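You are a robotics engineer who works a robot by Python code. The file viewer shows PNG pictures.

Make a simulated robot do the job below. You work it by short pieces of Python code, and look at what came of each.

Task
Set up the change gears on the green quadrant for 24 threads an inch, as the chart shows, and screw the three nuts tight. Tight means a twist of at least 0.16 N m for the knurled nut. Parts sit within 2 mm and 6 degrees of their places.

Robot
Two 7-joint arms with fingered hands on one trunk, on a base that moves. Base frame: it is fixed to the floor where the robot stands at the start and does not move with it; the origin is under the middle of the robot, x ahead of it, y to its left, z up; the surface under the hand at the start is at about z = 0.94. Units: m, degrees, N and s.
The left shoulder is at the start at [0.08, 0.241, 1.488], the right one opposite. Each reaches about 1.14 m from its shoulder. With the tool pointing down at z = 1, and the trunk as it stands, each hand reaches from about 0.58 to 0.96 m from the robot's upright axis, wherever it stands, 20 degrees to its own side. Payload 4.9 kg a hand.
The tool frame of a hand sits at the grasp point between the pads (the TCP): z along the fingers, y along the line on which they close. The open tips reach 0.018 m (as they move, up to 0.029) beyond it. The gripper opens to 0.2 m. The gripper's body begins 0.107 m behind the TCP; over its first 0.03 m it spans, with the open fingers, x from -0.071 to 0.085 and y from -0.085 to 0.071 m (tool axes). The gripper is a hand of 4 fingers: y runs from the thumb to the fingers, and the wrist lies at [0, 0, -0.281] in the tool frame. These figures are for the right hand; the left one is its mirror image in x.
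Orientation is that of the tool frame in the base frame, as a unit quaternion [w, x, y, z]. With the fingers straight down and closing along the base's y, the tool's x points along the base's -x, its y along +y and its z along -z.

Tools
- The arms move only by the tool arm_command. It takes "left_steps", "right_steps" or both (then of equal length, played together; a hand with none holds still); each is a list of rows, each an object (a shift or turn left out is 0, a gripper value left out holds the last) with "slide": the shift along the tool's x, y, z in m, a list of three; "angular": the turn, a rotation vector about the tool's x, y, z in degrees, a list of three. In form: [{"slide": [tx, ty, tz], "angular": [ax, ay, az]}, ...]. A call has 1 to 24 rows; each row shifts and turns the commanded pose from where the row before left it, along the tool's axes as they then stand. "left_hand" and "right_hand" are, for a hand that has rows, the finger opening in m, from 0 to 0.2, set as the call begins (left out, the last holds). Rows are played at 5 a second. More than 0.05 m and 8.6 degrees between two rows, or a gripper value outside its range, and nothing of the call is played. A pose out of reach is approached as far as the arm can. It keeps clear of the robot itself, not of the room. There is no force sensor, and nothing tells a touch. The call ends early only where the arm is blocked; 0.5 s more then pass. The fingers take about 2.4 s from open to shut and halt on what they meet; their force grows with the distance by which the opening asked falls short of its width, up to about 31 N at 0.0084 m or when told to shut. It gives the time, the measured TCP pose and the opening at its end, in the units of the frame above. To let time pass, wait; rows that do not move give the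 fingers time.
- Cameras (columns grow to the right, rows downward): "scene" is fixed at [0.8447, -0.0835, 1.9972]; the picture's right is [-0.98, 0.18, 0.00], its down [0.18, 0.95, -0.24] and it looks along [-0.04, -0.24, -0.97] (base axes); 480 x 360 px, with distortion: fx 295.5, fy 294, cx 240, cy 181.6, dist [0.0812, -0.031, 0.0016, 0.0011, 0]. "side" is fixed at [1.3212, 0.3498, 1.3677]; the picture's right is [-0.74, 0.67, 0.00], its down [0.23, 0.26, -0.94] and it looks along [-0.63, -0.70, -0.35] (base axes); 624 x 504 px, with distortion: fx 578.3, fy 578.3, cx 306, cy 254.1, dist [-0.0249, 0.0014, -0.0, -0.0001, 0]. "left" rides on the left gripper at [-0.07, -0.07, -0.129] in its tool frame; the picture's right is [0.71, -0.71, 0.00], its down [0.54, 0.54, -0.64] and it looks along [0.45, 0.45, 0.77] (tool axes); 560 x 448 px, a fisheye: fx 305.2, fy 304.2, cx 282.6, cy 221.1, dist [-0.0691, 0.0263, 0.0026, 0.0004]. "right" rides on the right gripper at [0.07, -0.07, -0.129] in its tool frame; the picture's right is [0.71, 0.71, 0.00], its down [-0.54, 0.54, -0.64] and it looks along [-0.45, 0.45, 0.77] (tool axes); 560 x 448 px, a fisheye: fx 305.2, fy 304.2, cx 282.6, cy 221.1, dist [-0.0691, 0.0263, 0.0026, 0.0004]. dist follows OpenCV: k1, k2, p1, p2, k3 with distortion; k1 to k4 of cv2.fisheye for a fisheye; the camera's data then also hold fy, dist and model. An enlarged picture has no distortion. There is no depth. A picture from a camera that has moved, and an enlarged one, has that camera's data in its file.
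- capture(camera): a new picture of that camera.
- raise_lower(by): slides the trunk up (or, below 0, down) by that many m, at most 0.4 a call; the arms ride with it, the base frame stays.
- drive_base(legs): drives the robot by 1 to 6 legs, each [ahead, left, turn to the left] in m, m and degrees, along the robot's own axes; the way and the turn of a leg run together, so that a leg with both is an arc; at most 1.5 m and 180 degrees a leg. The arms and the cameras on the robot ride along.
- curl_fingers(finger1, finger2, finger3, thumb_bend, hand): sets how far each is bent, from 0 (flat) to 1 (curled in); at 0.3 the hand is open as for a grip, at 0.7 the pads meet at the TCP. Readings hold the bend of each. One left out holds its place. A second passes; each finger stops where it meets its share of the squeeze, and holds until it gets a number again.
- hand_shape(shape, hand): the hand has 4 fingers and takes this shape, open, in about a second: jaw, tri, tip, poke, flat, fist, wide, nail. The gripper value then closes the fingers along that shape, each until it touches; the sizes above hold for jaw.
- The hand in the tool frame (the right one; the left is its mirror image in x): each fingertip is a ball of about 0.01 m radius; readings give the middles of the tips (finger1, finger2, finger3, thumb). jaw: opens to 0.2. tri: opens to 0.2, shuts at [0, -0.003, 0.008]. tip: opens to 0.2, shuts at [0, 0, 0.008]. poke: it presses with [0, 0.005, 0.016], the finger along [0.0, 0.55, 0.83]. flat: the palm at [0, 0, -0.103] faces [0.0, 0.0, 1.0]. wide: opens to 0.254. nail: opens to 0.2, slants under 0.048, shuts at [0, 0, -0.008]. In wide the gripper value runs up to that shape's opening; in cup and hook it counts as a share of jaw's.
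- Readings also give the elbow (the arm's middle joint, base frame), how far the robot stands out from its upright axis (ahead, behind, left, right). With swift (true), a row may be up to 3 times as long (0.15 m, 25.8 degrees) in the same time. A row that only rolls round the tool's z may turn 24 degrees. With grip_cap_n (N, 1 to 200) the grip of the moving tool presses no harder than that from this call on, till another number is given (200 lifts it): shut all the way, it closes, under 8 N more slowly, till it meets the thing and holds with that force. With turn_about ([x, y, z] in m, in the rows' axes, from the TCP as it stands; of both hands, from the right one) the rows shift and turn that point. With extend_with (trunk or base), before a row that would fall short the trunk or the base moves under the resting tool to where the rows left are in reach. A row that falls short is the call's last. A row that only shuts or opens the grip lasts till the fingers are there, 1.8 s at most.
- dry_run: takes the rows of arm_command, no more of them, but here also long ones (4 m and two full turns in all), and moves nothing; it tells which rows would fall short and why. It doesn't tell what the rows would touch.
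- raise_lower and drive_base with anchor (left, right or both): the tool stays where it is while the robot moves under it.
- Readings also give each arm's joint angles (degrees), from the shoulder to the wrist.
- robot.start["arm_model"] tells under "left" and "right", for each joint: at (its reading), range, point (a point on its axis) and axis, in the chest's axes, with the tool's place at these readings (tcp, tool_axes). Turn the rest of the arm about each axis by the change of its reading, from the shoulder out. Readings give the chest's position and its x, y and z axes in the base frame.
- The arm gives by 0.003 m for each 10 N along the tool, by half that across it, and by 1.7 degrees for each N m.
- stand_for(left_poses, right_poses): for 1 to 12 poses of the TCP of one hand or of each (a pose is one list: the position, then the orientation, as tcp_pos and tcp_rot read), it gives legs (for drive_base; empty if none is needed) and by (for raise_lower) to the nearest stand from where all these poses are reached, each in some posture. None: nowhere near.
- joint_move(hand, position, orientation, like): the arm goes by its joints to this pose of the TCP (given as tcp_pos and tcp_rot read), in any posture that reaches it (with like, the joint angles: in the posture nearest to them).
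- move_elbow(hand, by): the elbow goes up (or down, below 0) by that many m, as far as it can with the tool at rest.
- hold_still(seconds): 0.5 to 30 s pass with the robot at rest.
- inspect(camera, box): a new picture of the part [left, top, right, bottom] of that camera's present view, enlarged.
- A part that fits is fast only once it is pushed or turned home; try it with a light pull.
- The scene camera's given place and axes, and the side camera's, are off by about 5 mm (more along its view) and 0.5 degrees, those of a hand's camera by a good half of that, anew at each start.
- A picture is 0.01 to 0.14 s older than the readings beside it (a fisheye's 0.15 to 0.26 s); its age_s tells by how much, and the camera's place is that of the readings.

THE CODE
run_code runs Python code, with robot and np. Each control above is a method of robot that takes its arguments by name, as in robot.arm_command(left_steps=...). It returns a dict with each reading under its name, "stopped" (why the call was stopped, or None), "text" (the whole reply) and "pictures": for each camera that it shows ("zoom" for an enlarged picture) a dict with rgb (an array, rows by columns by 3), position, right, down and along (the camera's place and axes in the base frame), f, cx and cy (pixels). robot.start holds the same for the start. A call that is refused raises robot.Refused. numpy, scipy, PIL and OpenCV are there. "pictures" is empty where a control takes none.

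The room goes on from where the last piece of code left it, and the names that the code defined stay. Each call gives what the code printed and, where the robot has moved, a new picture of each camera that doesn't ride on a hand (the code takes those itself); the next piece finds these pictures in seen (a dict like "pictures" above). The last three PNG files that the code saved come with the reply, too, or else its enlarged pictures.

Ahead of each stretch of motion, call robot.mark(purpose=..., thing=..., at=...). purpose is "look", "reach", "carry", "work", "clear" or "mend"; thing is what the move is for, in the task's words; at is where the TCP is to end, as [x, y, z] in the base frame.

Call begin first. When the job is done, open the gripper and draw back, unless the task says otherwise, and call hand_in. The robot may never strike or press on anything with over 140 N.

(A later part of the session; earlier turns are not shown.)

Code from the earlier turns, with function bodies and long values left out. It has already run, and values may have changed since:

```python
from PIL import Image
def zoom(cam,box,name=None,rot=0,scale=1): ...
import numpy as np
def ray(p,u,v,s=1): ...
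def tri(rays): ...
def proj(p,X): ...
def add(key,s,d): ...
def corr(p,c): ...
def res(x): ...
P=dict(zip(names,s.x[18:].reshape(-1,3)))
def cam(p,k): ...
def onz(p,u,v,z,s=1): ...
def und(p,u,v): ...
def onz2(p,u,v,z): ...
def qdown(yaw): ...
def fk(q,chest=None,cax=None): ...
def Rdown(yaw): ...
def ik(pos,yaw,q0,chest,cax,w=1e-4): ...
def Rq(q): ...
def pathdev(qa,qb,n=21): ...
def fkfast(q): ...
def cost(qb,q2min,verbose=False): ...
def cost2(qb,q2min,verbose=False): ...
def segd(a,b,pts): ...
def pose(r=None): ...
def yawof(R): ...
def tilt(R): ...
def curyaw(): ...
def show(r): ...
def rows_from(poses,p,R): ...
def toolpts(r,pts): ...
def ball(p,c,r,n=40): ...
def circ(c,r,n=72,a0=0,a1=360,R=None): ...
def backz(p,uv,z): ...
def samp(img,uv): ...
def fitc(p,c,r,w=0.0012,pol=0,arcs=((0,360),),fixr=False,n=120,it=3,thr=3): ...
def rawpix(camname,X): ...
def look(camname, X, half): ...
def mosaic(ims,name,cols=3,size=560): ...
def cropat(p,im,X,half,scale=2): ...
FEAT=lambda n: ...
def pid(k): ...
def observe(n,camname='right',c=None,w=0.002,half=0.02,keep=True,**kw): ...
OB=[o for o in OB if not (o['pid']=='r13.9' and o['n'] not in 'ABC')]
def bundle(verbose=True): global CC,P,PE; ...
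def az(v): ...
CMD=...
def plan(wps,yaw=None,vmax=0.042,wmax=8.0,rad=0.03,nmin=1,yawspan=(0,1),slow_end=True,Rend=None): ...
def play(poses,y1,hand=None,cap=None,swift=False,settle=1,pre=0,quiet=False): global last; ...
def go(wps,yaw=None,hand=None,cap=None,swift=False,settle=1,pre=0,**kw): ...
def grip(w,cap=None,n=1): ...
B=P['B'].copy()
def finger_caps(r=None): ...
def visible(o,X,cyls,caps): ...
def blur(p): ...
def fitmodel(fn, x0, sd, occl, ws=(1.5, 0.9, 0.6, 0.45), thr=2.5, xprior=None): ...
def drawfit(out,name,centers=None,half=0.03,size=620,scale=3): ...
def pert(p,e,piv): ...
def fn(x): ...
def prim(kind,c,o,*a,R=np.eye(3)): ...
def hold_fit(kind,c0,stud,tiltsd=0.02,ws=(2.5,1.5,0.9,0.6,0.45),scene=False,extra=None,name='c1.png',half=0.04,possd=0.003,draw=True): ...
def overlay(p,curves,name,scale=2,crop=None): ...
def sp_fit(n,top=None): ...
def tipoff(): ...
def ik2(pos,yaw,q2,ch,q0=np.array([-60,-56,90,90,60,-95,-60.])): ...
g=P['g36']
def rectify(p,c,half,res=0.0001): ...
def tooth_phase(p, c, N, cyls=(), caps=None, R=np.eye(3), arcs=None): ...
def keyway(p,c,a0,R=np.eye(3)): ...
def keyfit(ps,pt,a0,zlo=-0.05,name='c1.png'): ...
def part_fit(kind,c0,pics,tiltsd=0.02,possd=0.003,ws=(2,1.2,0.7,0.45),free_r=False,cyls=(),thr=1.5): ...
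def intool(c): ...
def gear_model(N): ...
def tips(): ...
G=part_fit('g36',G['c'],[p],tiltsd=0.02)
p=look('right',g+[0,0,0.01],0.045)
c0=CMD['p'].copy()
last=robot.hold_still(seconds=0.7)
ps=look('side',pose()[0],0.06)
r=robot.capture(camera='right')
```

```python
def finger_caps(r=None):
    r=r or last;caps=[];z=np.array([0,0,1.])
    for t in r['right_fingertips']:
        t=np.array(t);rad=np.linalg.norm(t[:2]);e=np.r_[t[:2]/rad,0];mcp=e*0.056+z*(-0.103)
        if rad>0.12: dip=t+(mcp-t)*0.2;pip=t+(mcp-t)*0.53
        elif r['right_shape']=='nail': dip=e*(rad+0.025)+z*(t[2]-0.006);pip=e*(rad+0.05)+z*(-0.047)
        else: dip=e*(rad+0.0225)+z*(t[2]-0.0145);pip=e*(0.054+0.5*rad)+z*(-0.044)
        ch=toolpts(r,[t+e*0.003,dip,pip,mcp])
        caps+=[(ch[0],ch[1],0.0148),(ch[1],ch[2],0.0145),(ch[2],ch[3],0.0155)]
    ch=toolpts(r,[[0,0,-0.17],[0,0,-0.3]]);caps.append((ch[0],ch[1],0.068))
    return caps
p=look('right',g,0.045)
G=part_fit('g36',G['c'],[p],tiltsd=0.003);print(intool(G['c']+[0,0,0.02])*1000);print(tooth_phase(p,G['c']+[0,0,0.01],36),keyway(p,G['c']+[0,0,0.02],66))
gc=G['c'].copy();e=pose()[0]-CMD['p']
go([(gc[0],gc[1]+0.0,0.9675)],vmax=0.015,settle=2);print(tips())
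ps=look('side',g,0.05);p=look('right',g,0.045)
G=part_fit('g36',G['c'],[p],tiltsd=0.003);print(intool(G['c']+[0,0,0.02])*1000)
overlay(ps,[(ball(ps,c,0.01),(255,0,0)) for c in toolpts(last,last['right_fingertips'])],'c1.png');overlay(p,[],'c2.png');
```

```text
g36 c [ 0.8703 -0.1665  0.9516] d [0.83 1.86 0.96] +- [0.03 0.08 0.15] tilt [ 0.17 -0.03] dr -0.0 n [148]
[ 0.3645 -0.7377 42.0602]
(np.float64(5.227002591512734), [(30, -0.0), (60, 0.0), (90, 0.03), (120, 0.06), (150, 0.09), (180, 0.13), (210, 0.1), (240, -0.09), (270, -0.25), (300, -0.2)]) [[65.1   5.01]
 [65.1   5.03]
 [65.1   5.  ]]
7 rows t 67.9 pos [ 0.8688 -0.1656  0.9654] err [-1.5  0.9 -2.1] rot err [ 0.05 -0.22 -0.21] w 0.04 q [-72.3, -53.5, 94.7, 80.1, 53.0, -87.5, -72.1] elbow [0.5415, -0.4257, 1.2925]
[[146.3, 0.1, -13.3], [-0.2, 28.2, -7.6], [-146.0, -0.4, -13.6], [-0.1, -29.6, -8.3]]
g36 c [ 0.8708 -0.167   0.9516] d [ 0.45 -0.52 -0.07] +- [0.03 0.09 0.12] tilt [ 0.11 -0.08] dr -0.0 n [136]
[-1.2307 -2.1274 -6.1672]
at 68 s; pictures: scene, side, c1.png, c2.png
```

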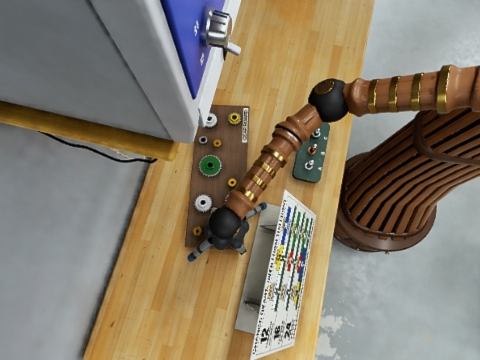

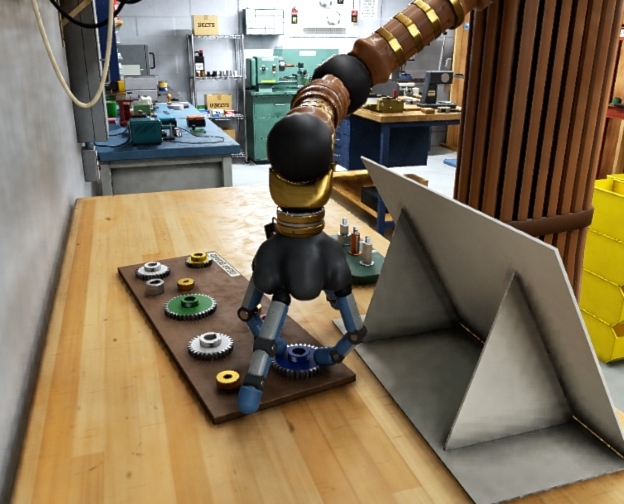

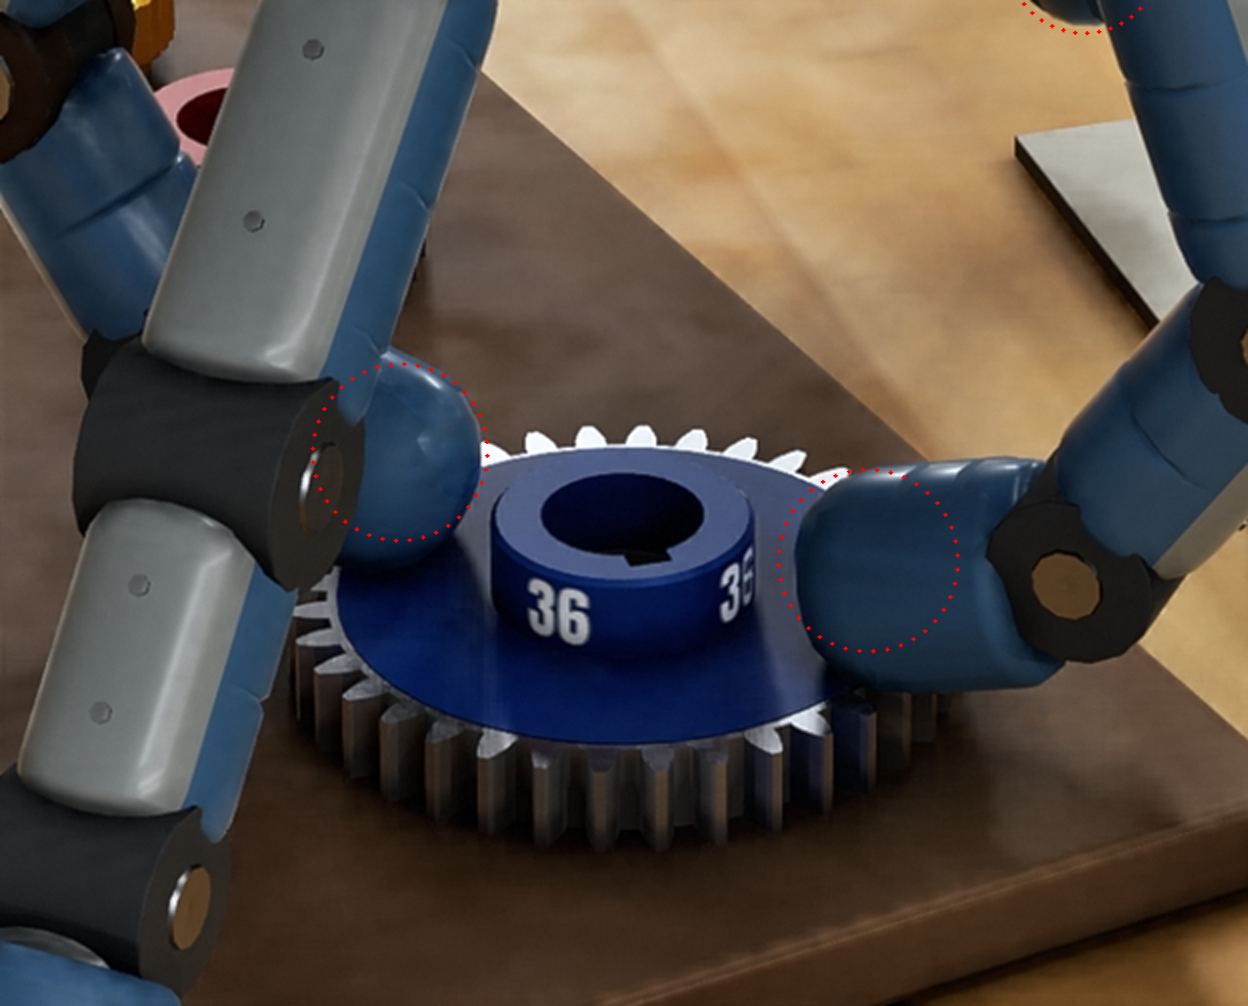

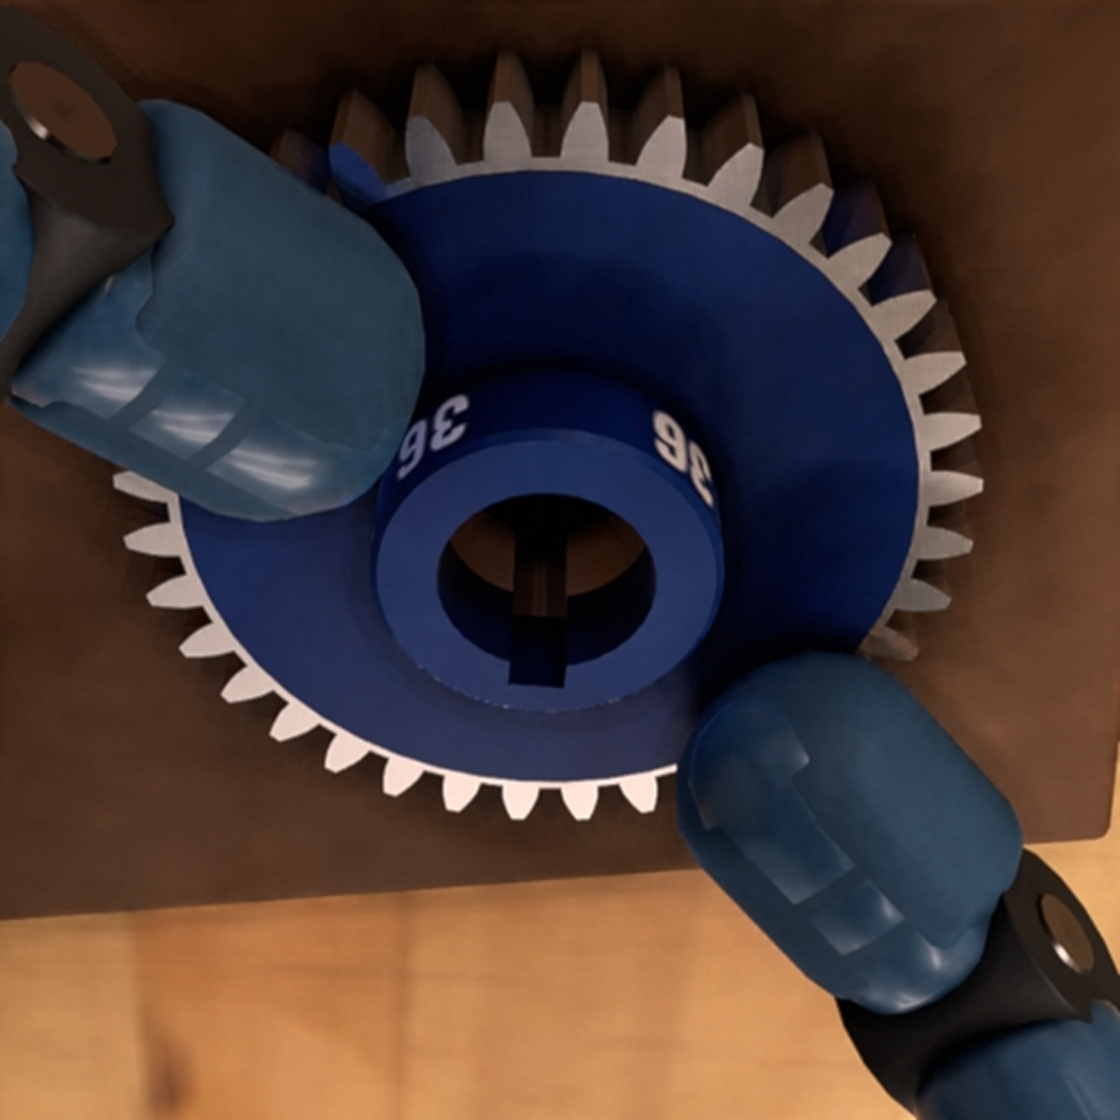

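```python
d=pose()[1]@np.array([-0.0012,-0.0021,0.0]);d[2]=-0.001
go([CMD['p']+d],nmin=2,settle=1)
grip(0.0,cap=10,n=1)
last=robot.hold_still(seconds=0.7);print((pose()[0]-CMD['p'])*1000,last['right_width'],tips(),last['right_bend'])
ps=look('side',g,0.05);p=look('right',g,0.045)
G=part_fit('g36',G['c'],[p],tiltsd=0.02);print(intool(G['c']+[0,0,0.02])*1000)
overlay(ps,[circ(g-[0,0,0.02],0.038,72)],'c1.png');overlay(p,[],'c2.png');
```

```text
3 rows t 68.6 pos [ 0.8714 -0.1672  0.9655] err [-0.9  0.7 -1. ] rot err [ 0.03 -0.11 -0.21] w 0.04 q [-72.3, -53.6, 94.8, 79.5, 53.2, -87.3, -72.5] elbow [0.5386, -0.4246, 1.2904]
1 rows t 70.1 pos [ 0.8713 -0.1669  0.9655] err [-1.  1. -1.] rot err [ 0.05 -0.22 -0.21] w 0.0258 q [-72.3, -53.6, 94.8, 79.6, 53.2, -87.3, -72.5] elbow [0.5386, -0.4246, 1.2904]
tips [[131.9, -0.2, -3.5], [0.3, 20.9, -7.9], [-132.0, -0.7, -3.1], [0.4, -21.6, -9.1]]
[-1.032   0.8719 -1.    ] 0.0261 [[116.8, 0.6, 4.9], [0.3, 20.9, -7.9], [-118.5, 0.7, 5.0], [0.4, -21.6, -9.1]] [0.25, 0.71, 0.24, 0.6]
g36 c [ 0.8714 -0.1677  0.9513] d [ 0.61 -0.71 -0.28] +- [0.03 0.1  0.14] tilt [0.2  0.02] dr -0.0 n [117]
[ 0.1857 -0.6908 -5.796 ]
at 71 s; pictures: scene, side, c1.png, c2.png
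```

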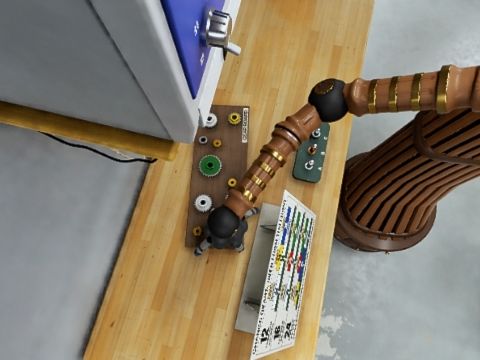

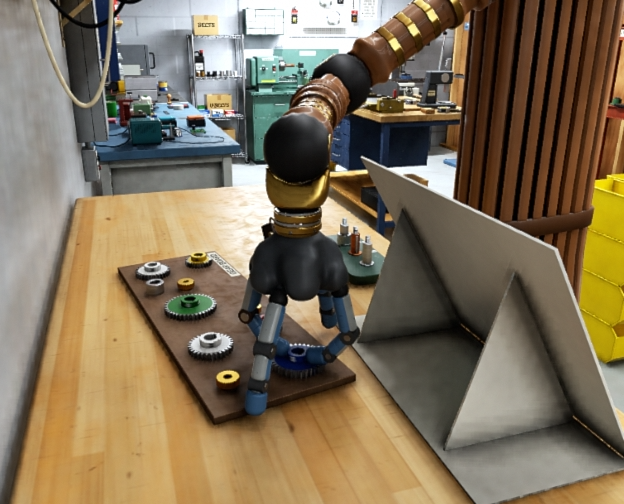

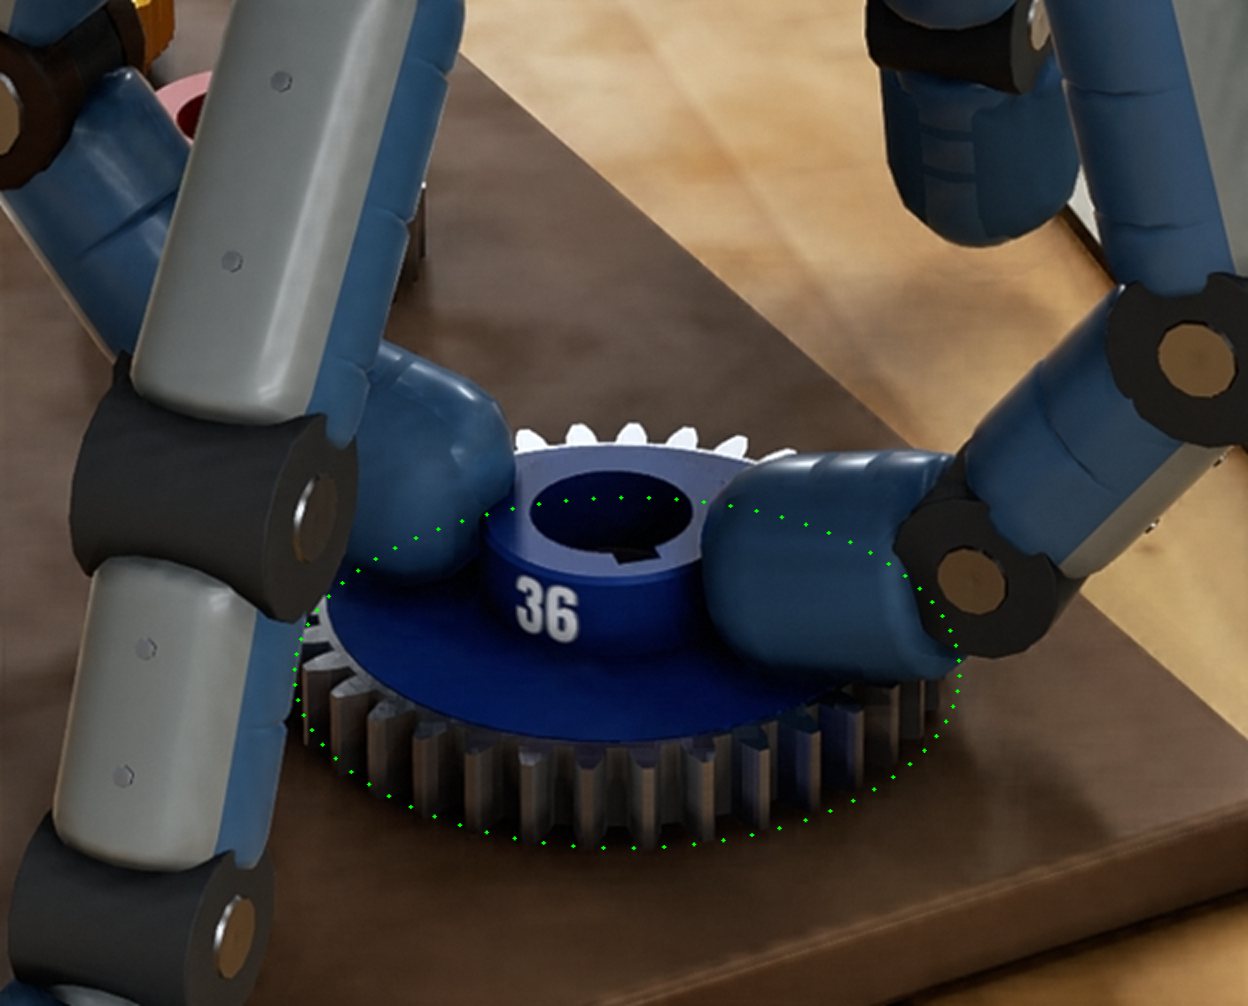

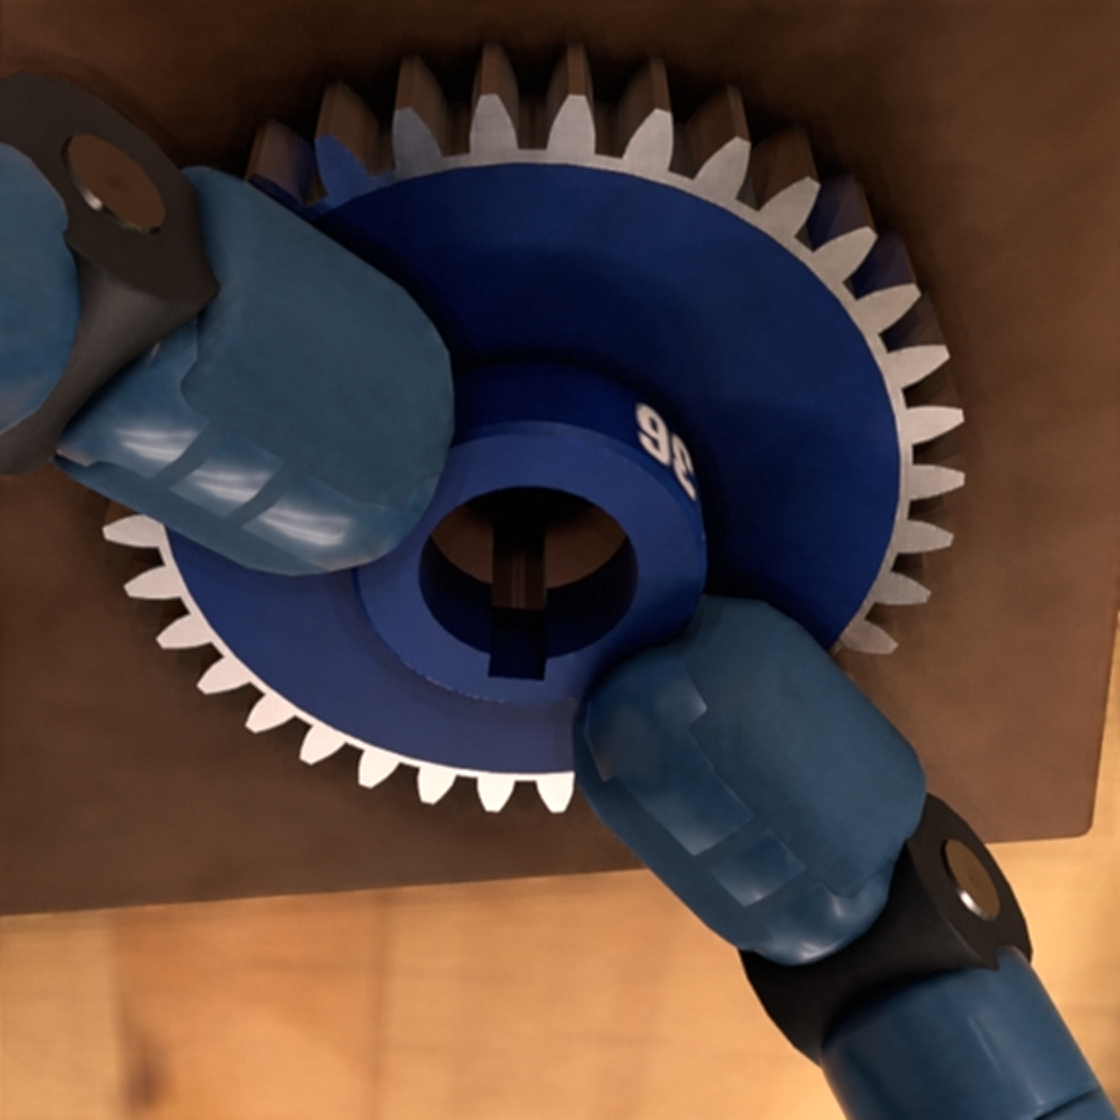

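```python
robot.mark(purpose='carry',thing='36 gear',at=[B[0],B[1],0.979])
c0=CMD['p'].copy();go([c0+[0,0,0.024]],vmax=0.008,settle=2);print(tips(),last['right_bend'])
ps=look('side',g+[0,0,0.01],0.05);p=look('right',g+[0,0,0.02],0.045)
overlay(ps,[circ(g-[0,0,0.02],0.038,72)],'c1.png');overlay(p,[],'c2.png');
G=part_fit('g36',G['c']+[0,0,0.023],[p],tiltsd=0.05);print(intool(G['c']+[0,0,0.02])*1000)
```

```text
7 rows t 72.7 pos [ 0.8701 -0.1682  0.9902] err [-2.2 -0.3 -0.3] rot err [ 0.05 -0.22 -0.21] w 0.0001 q [-71.7, -54.9, 95.3, 82.0, 54.3, -89.4, -71.4] elbow [0.5468, -0.4344, 1.2957]
[[146.5, -0.7, -13.0], [0.8, 9.4, -7.3], [-146.4, -0.3, -12.9], [0.2, -9.9, -7.8]] [0.0, 0.75, 0.0, 0.64]
g36 c [ 0.8724 -0.169   0.9738] d [ 0.99 -1.27 -0.49] +- [0.12 1.86 2.04] tilt [-0.01 -0.75] dr 0.0 n [16]
[-1.7497 -1.6896 -3.5968]
at 73 s; pictures: scene, side, c1.png, c2.png
```

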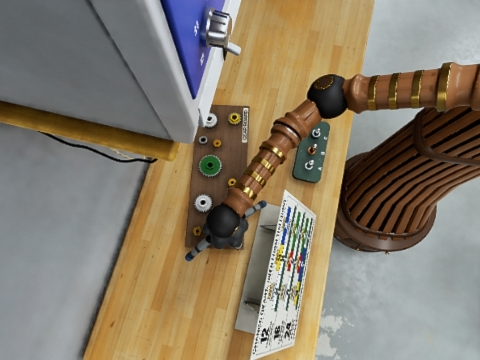

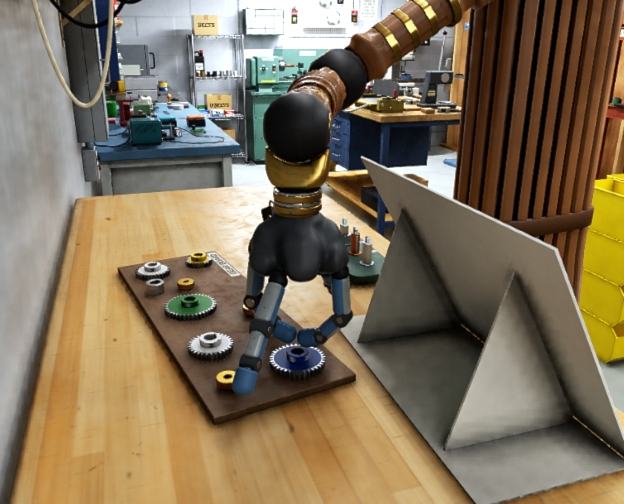

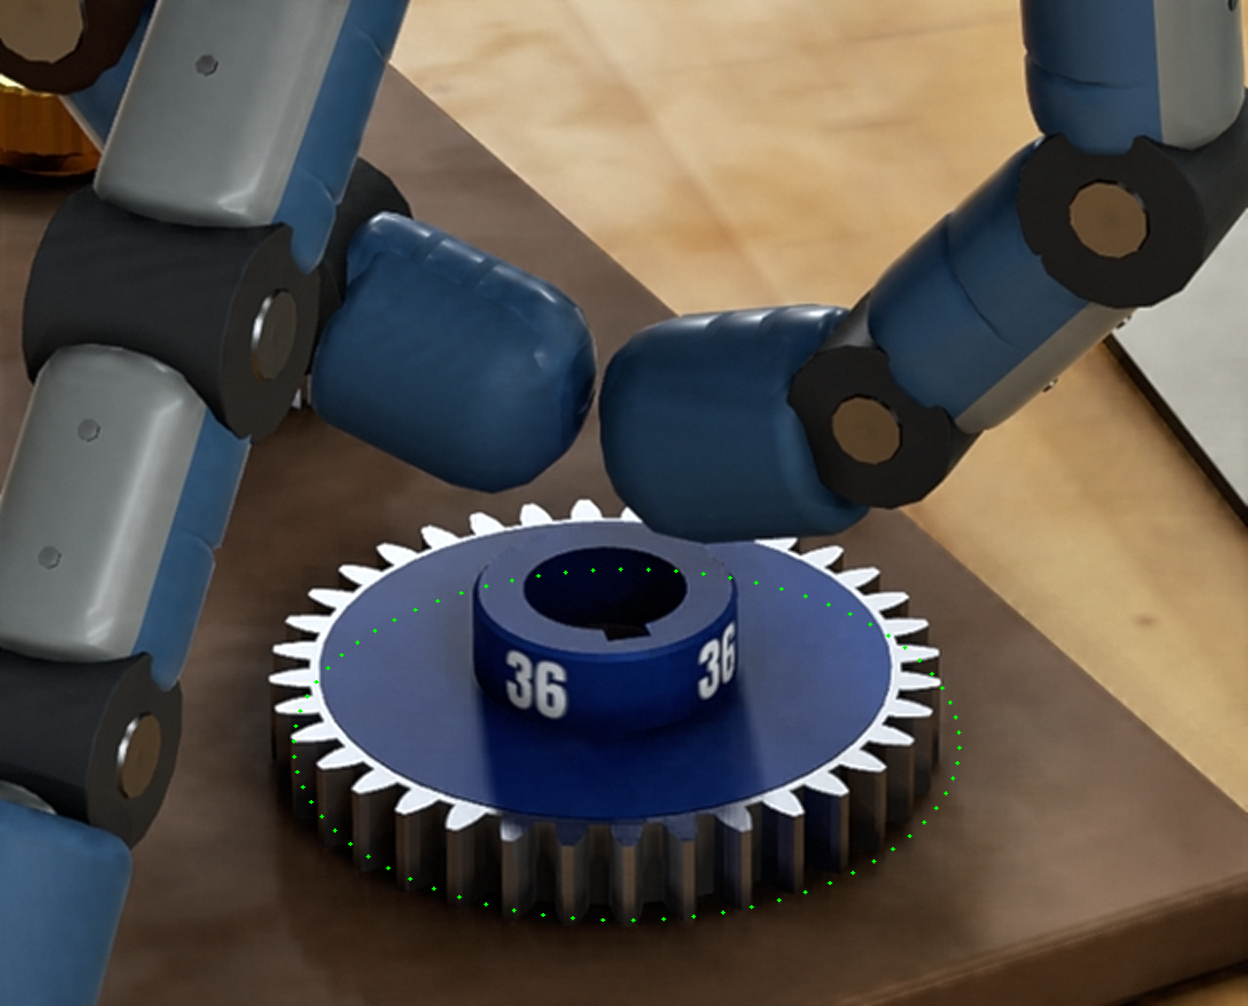

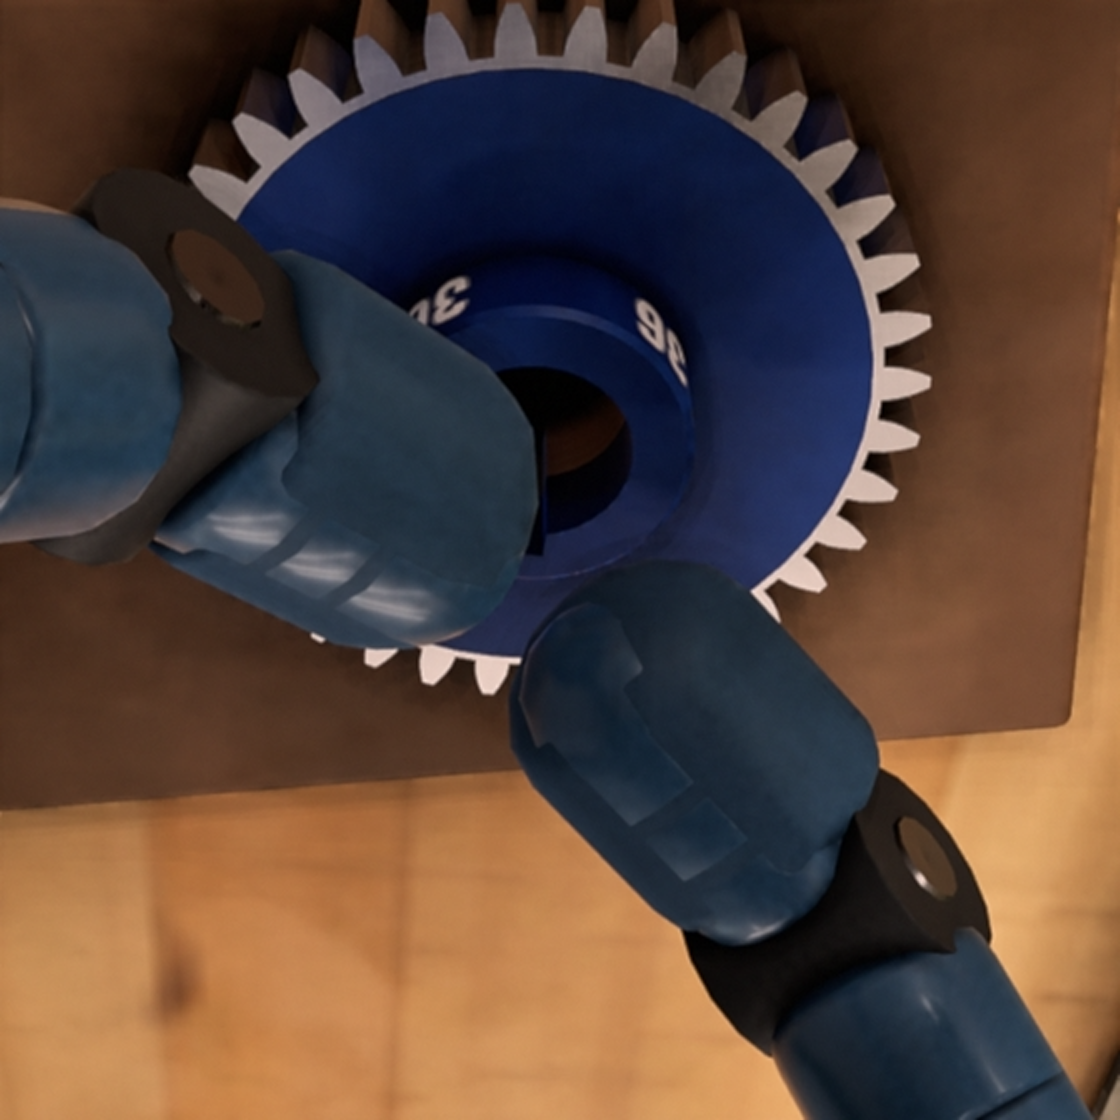

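```python
OB=[o for o in OB]  # start positions stay valid for calibration
g=P['g24'].copy();c0=CMD['p'].copy()
robot.mark(purpose='reach',thing='24 gear',at=[g[0],g[1],0.971])
go([c0+[0,-0.01,0.04],(g[0],g[1],1.02)],yaw=21,rad=0.035,settle=0)
last=robot.hand_shape(shape='jaw',hand='right')
go([(g[0],g[1],0.998)],hand=0.058,nmin=6,settle=1)
last=robot.hold_still(seconds=1.5);print(last['right_width'],tips())
p=look('right',g,0.04)
G=part_fit('g24',g-[0,0,0.02],[p],tiltsd=0.003);print(intool(G['c']+[0,0,0.02])*1000);print(tooth_phase(p,G['c']+[0,0,0.01],24));drawfit(G['out'],'c1.png',size=900)
```

```text
14 rows t 75.9 pos [ 0.7706 -0.5796  1.0195] err [-1.6 -0.8 -0.5] rot err [ 0.25 -0.07 -0.02] w 0.0001 q [-31.7, -56.9, 94.7, 86.2, 56.9, -91.6, -103.4] elbow [0.35, -0.602, 1.3118]
7 rows t 78.7 pos [ 0.7702 -0.5792  0.9962] err [-2.  -0.4 -1.8] rot err [ 0.13 -0.09 -0.02] w 0.0919 q [-31.9, -55.1, 94.4, 84.5, 55.0, -90.2, -104.4] elbow [0.3528, -0.5973, 1.2993]
0.0568 [[37.5, -0.2, 7.7], [0.3, 39.1, 8.3], [-39.3, 0.2, 7.3], [0.3, -39.3, 9.0]]
g24 c [ 0.7735 -0.5777  0.9505] d [ 1.33  1.05 -1.46] +- [0.05 0.09 0.15] tilt [ 0.16 -0.07] dr -0.0 n [161]
[-3.4674  0.2105 25.8489]
(np.float64(13.524076328128507), [(0, -0.14), (30, -0.06), (60, 0.1), (90, 0.18), (120, 0.44), (150, 0.62), (180, 0.24), (210, 0.21), (240, -0.57), (270, -0.84), (330, -0.3)])
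at 80 s; pictures: scene, side, c1.png
```

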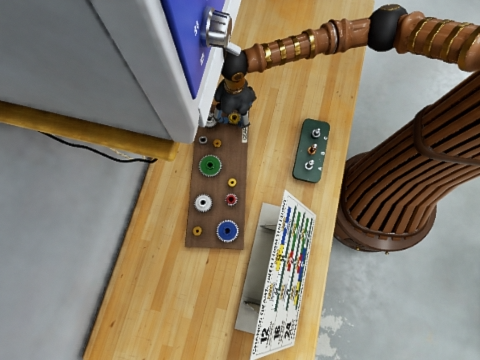

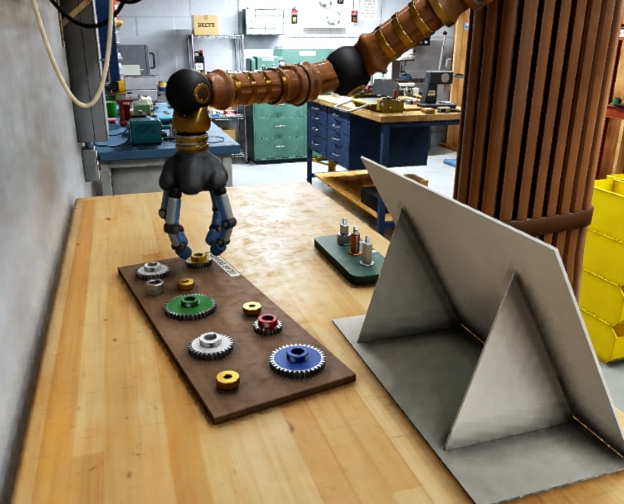

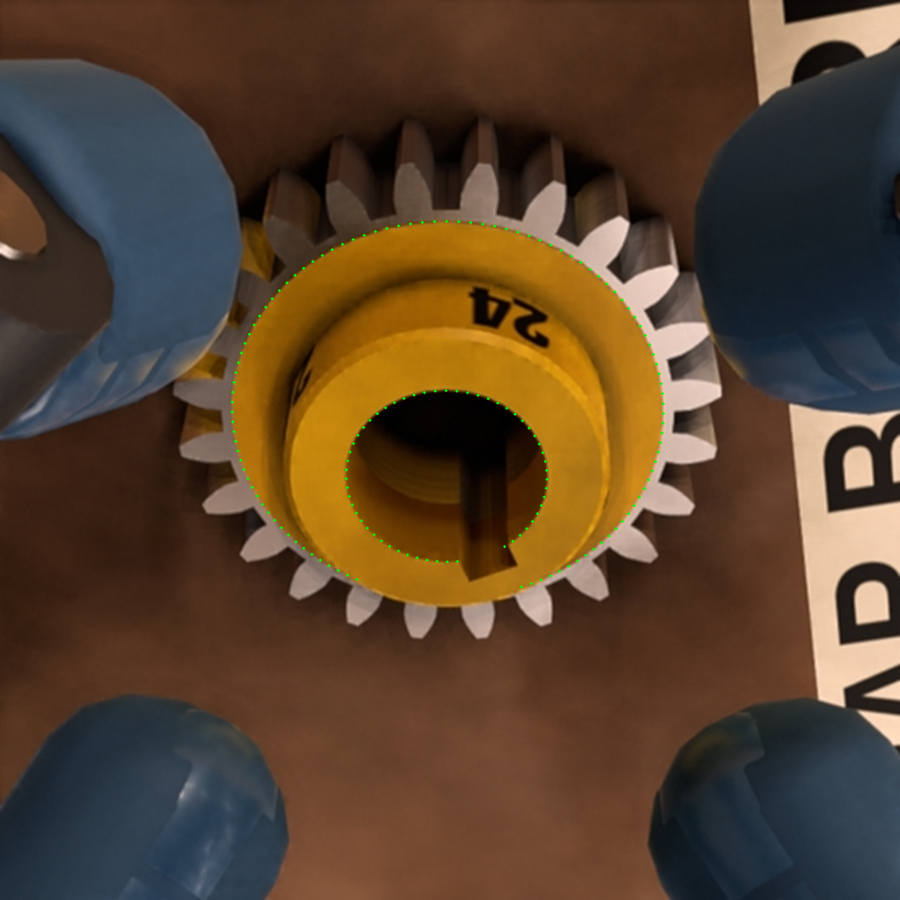

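```python
d=pose()[1]@np.array([-0.003,-0.0002,0.0]);c0=CMD['p'].copy()
go([(c0[0]+d[0],c0[1]+d[1],0.985),(c0[0]+d[0],c0[1]+d[1],0.9712)],hand=0.054,vmax=0.008,rad=0.006,settle=2);print(tips())
p=look('right',g,0.04)
G=part_fit('g24',g-[0,0,0.02],[p],tiltsd=0.003);print(intool(G['c']+[0,0,0.02])*1000);drawfit(G['out'],'c1.png',size=900)
ps=look('side',g,0.05);overlay(ps,[circ(g-[0,0,0.02],0.026,72)],'c2.png');
```

```text
7 rows t 81.7 pos [ 0.7746 -0.5781  0.9709] err [-0.4 -0.2 -0.3] rot err [ 0.02 -0.11 -0.02] w 0.0547 q [-33.2, -54.2, 93.5, 81.2, 54.1, -87.4, -105.2] elbow [0.3567, -0.588, 1.2948]
[[36.3, 0.2, 7.6], [-0.6, 35.8, 8.8], [-36.4, 0.0, 7.5], [-0.4, -35.4, 7.8]]
g24 c [ 0.7738 -0.5763  0.9527] d [1.58 2.41 0.83] +- [0.04 0.09 0.13] tilt [ 0.12 -0.12] dr -0.0 n [152]
[ 0.1578  1.9408 -1.8488]
at 82 s; pictures: scene, side, c1.png, c2.png
```

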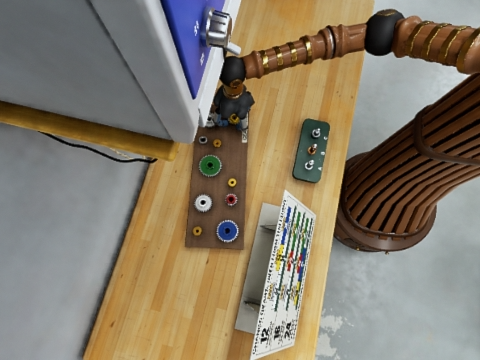

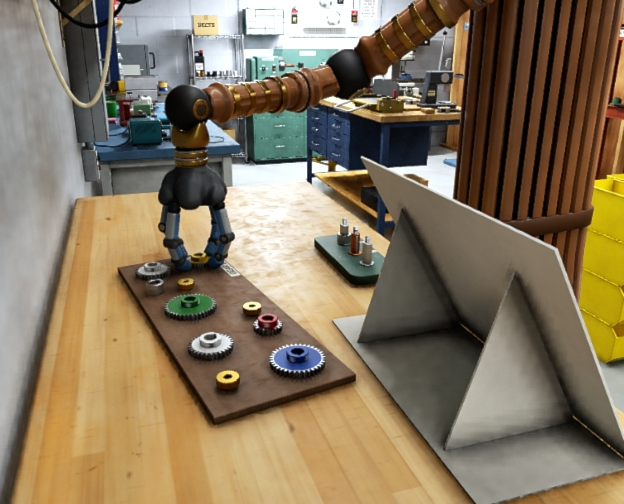

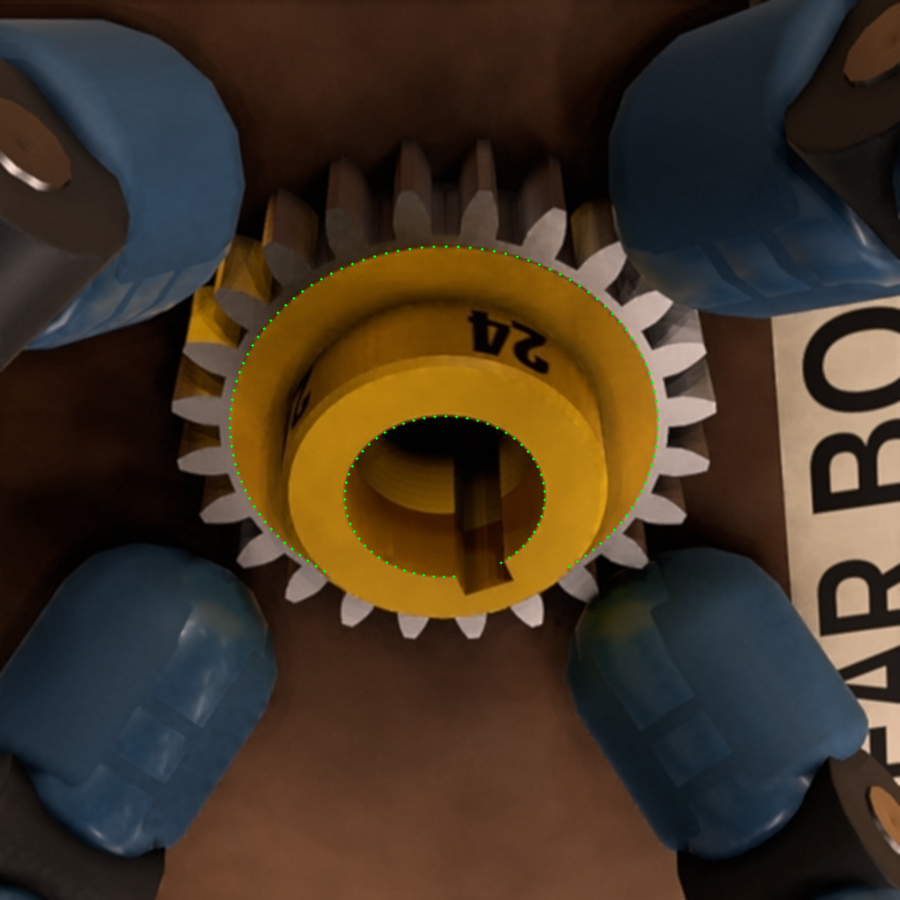

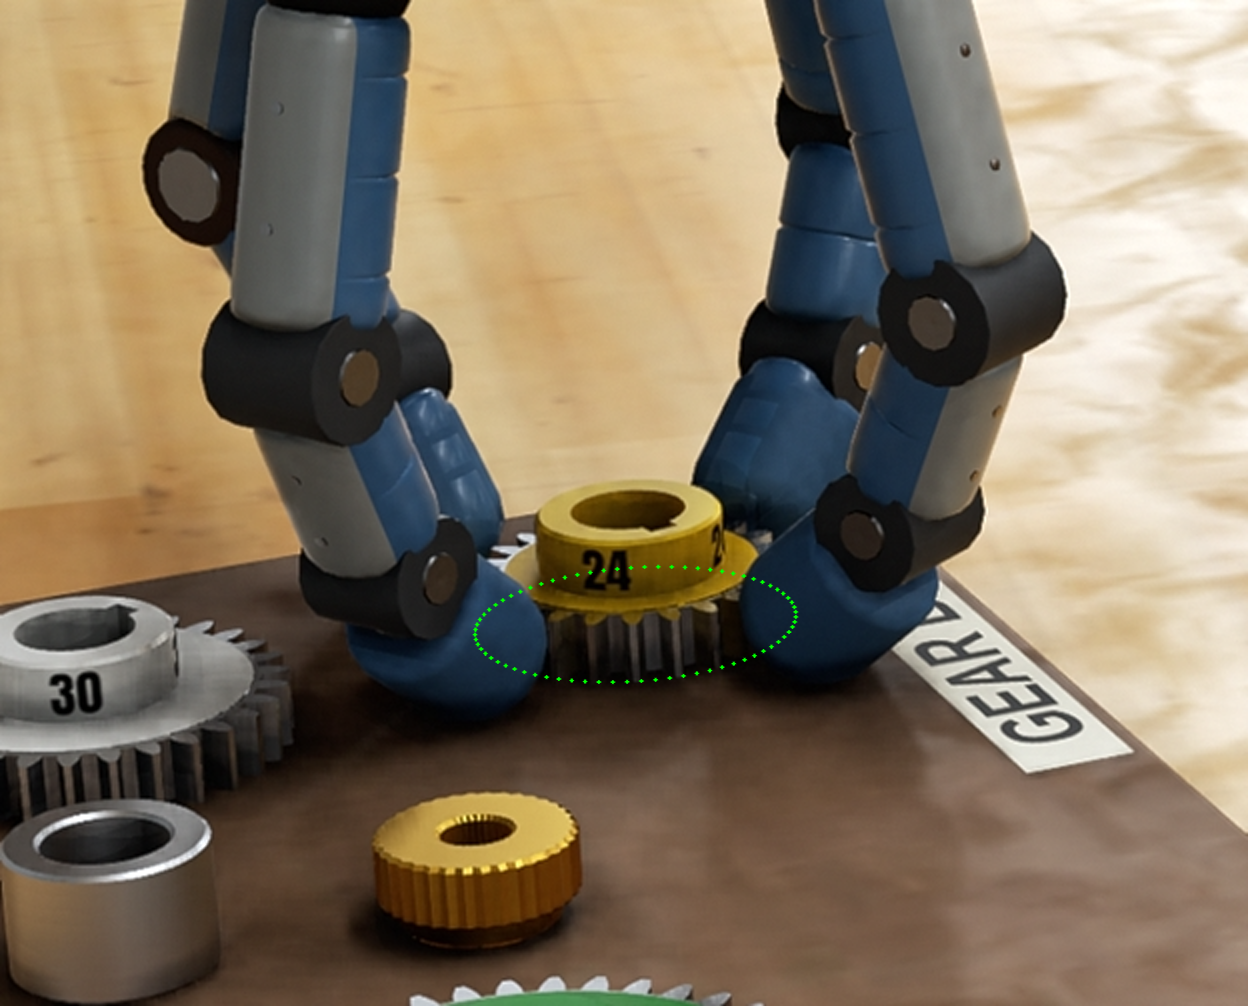

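```python
go([CMD['p']+[0,0,-0.002]],nmin=1,settle=1);print(tips())
grip(0.0,cap=12,n=1)
last=robot.hold_still(seconds=0.7);print((pose()[0]-CMD['p'])*1000,last['right_width'],tips(),last['right_bend'])
p=look('right',g,0.04)
G=part_fit('g24',G['c'],[p],tiltsd=0.02);print(intool(G['c']+[0,0,0.02])*1000,tipoff()*1000);drawfit(G['out'],'c1.png',size=900)
ps=look('side',g,0.05);overlay(ps,[circ(g-[0,0,0.02],0.026,72)],'c2.png');
```

```text
2 rows t 82.2 pos [ 0.7746 -0.5778  0.9712] err [-0.4  0.1  2. ] rot err [-0.23 -0.04 -0.02] w 0.0536 q [-33.4, -54.2, 93.5, 81.0, 54.0, -87.4, -105.2] elbow [0.3575, -0.5857, 1.2944]
[[36.3, 0.2, 7.6], [-0.6, 35.8, 8.8], [-36.4, 0.0, 7.5], [-0.4, -35.4, 7.8]]
1 rows t 82.9 pos [ 0.7772 -0.5767  0.9723] err [2.2 1.2 3.1] rot err [-0.07 -0.25 -0.02] w 0.0453 q [-33.4, -54.2, 93.6, 81.1, 54.1, -87.3, -105.2] elbow [0.3575, -0.5857, 1.2944]
tips [[35.0, 0.3, 7.9], [-0.3, 35.8, 8.6], [-31.7, -0.2, 9.6], [0.1, -31.9, 8.6]]
[-0.3445  1.7668  2.4   ] 0.0462 [[32.9, 0.8, 8.0], [0.8, 32.5, 8.4], [-30.8, 0.6, 7.3], [-0.4, -31.1, 7.9]] [0.61, 0.61, 0.62, 0.61]
g24 c [ 0.7749 -0.576   0.9527] d [ 1.12  0.34 -0.02] +- [0.06 0.13 0.16] tilt [ 0.47 -0.31] dr -0.0 n [125]
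[-0.1939  0.0206 -1.1292] [1.05 0.7  0.  ]
at 84 s; pictures: scene, side, c1.png, c2.png
```

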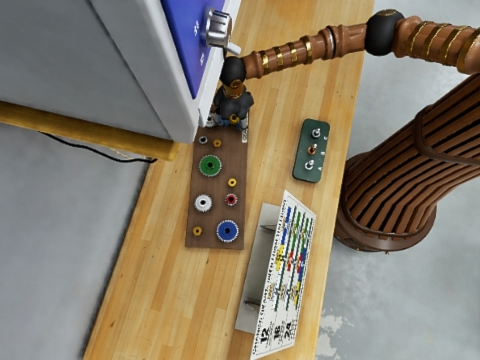

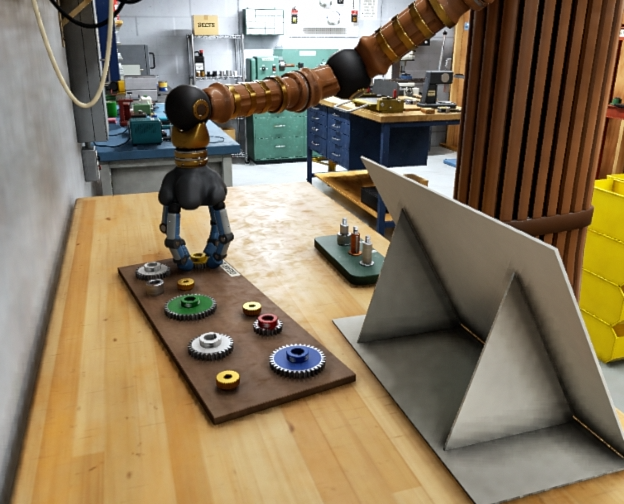

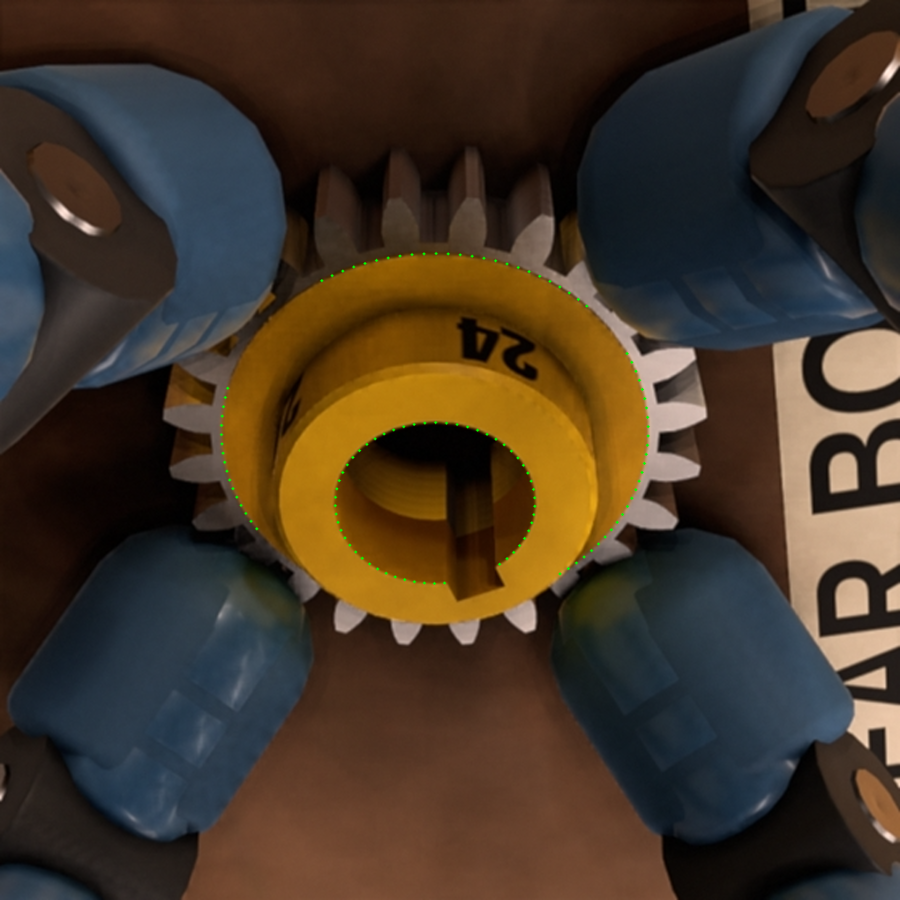

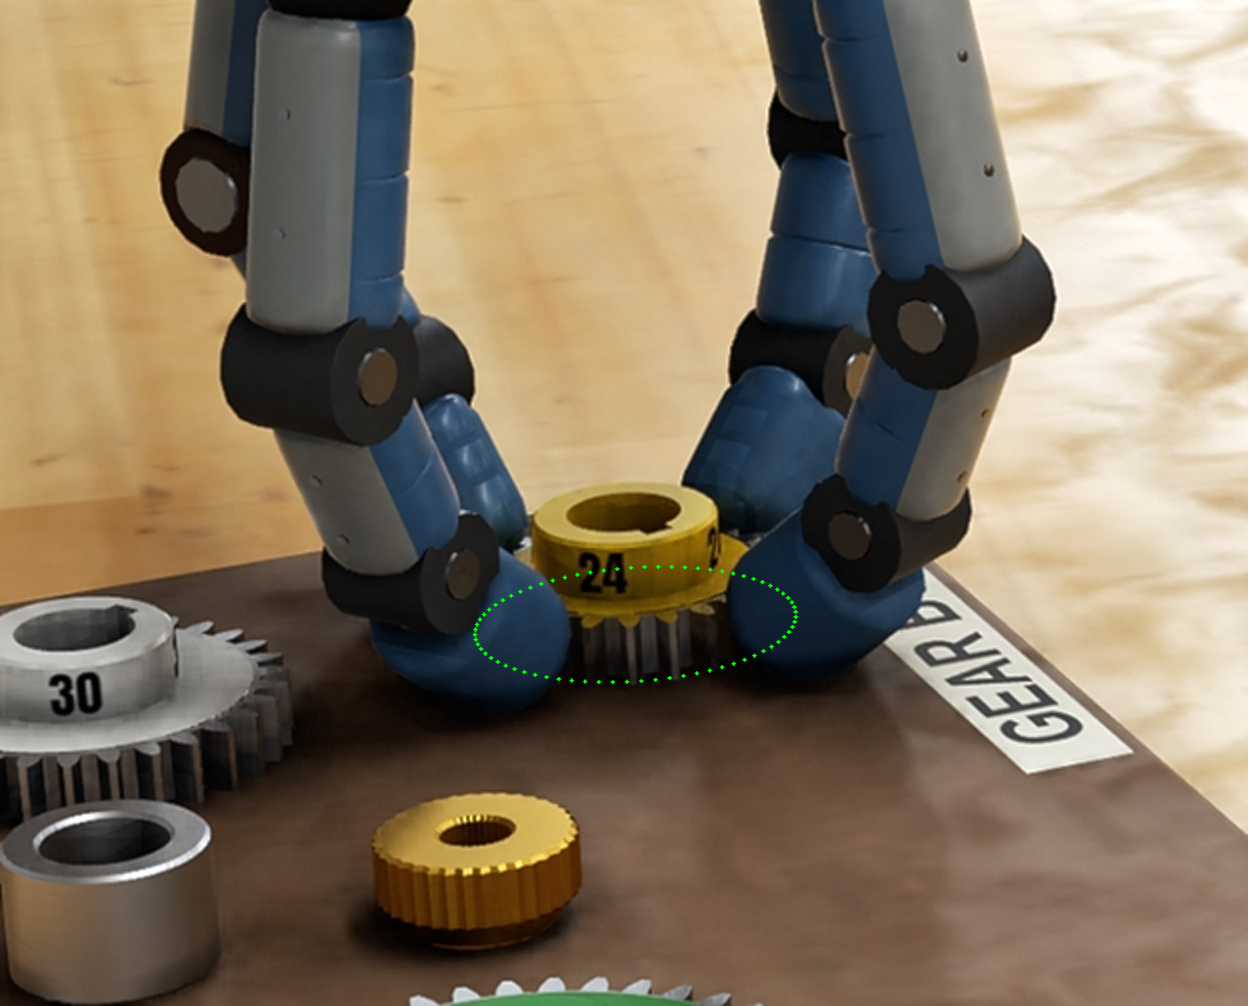

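```python
A=P['A'].copy()
robot.mark(purpose='carry',thing='24 gear',at=[A[0],A[1],0.984])
c0=CMD['p'].copy();go([c0+[0,0,0.017]],vmax=0.005,settle=2);print(tips())
ps=look('side',g,0.05);overlay(ps,[circ(g-[0,0,0.02],0.026,72)],'c2.png');
p=look('right',g+[0,0,0.01],0.04)
G=part_fit('g24',G['c']+[0,0,0.014],[p],tiltsd=0.03);print(intool(G['c']+[0,0,0.02])*1000,tipoff()*1000);drawfit(G['out'],'c1.png',size=900)
```

```text
7 rows t 85.2 pos [ 0.7726 -0.5782  0.9851] err [-2.4 -0.3 -1.1] rot err [ 0.13 -0.09 -0.02] w 0.043 q [-32.6, -54.9, 93.8, 82.8, 54.9, -88.7, -104.7] elbow [0.3571, -0.5931, 1.2991]
[[27.3, 0.0, 6.0], [0.3, 26.7, 6.7], [-27.2, -0.9, 7.2], [0.6, -26.5, 5.8]]
g24 c [ 0.7745 -0.5793  0.9689] d [-0.32 -3.27  2.19] +- [0.17 0.36 0.42] tilt [ 0.71 -1.36] dr -0.0 n [34]
[-1.4389 -1.7035 -3.8195] [0.05 0.1  0.  ]
at 85 s; pictures: scene, side, c2.png, c1.png
```

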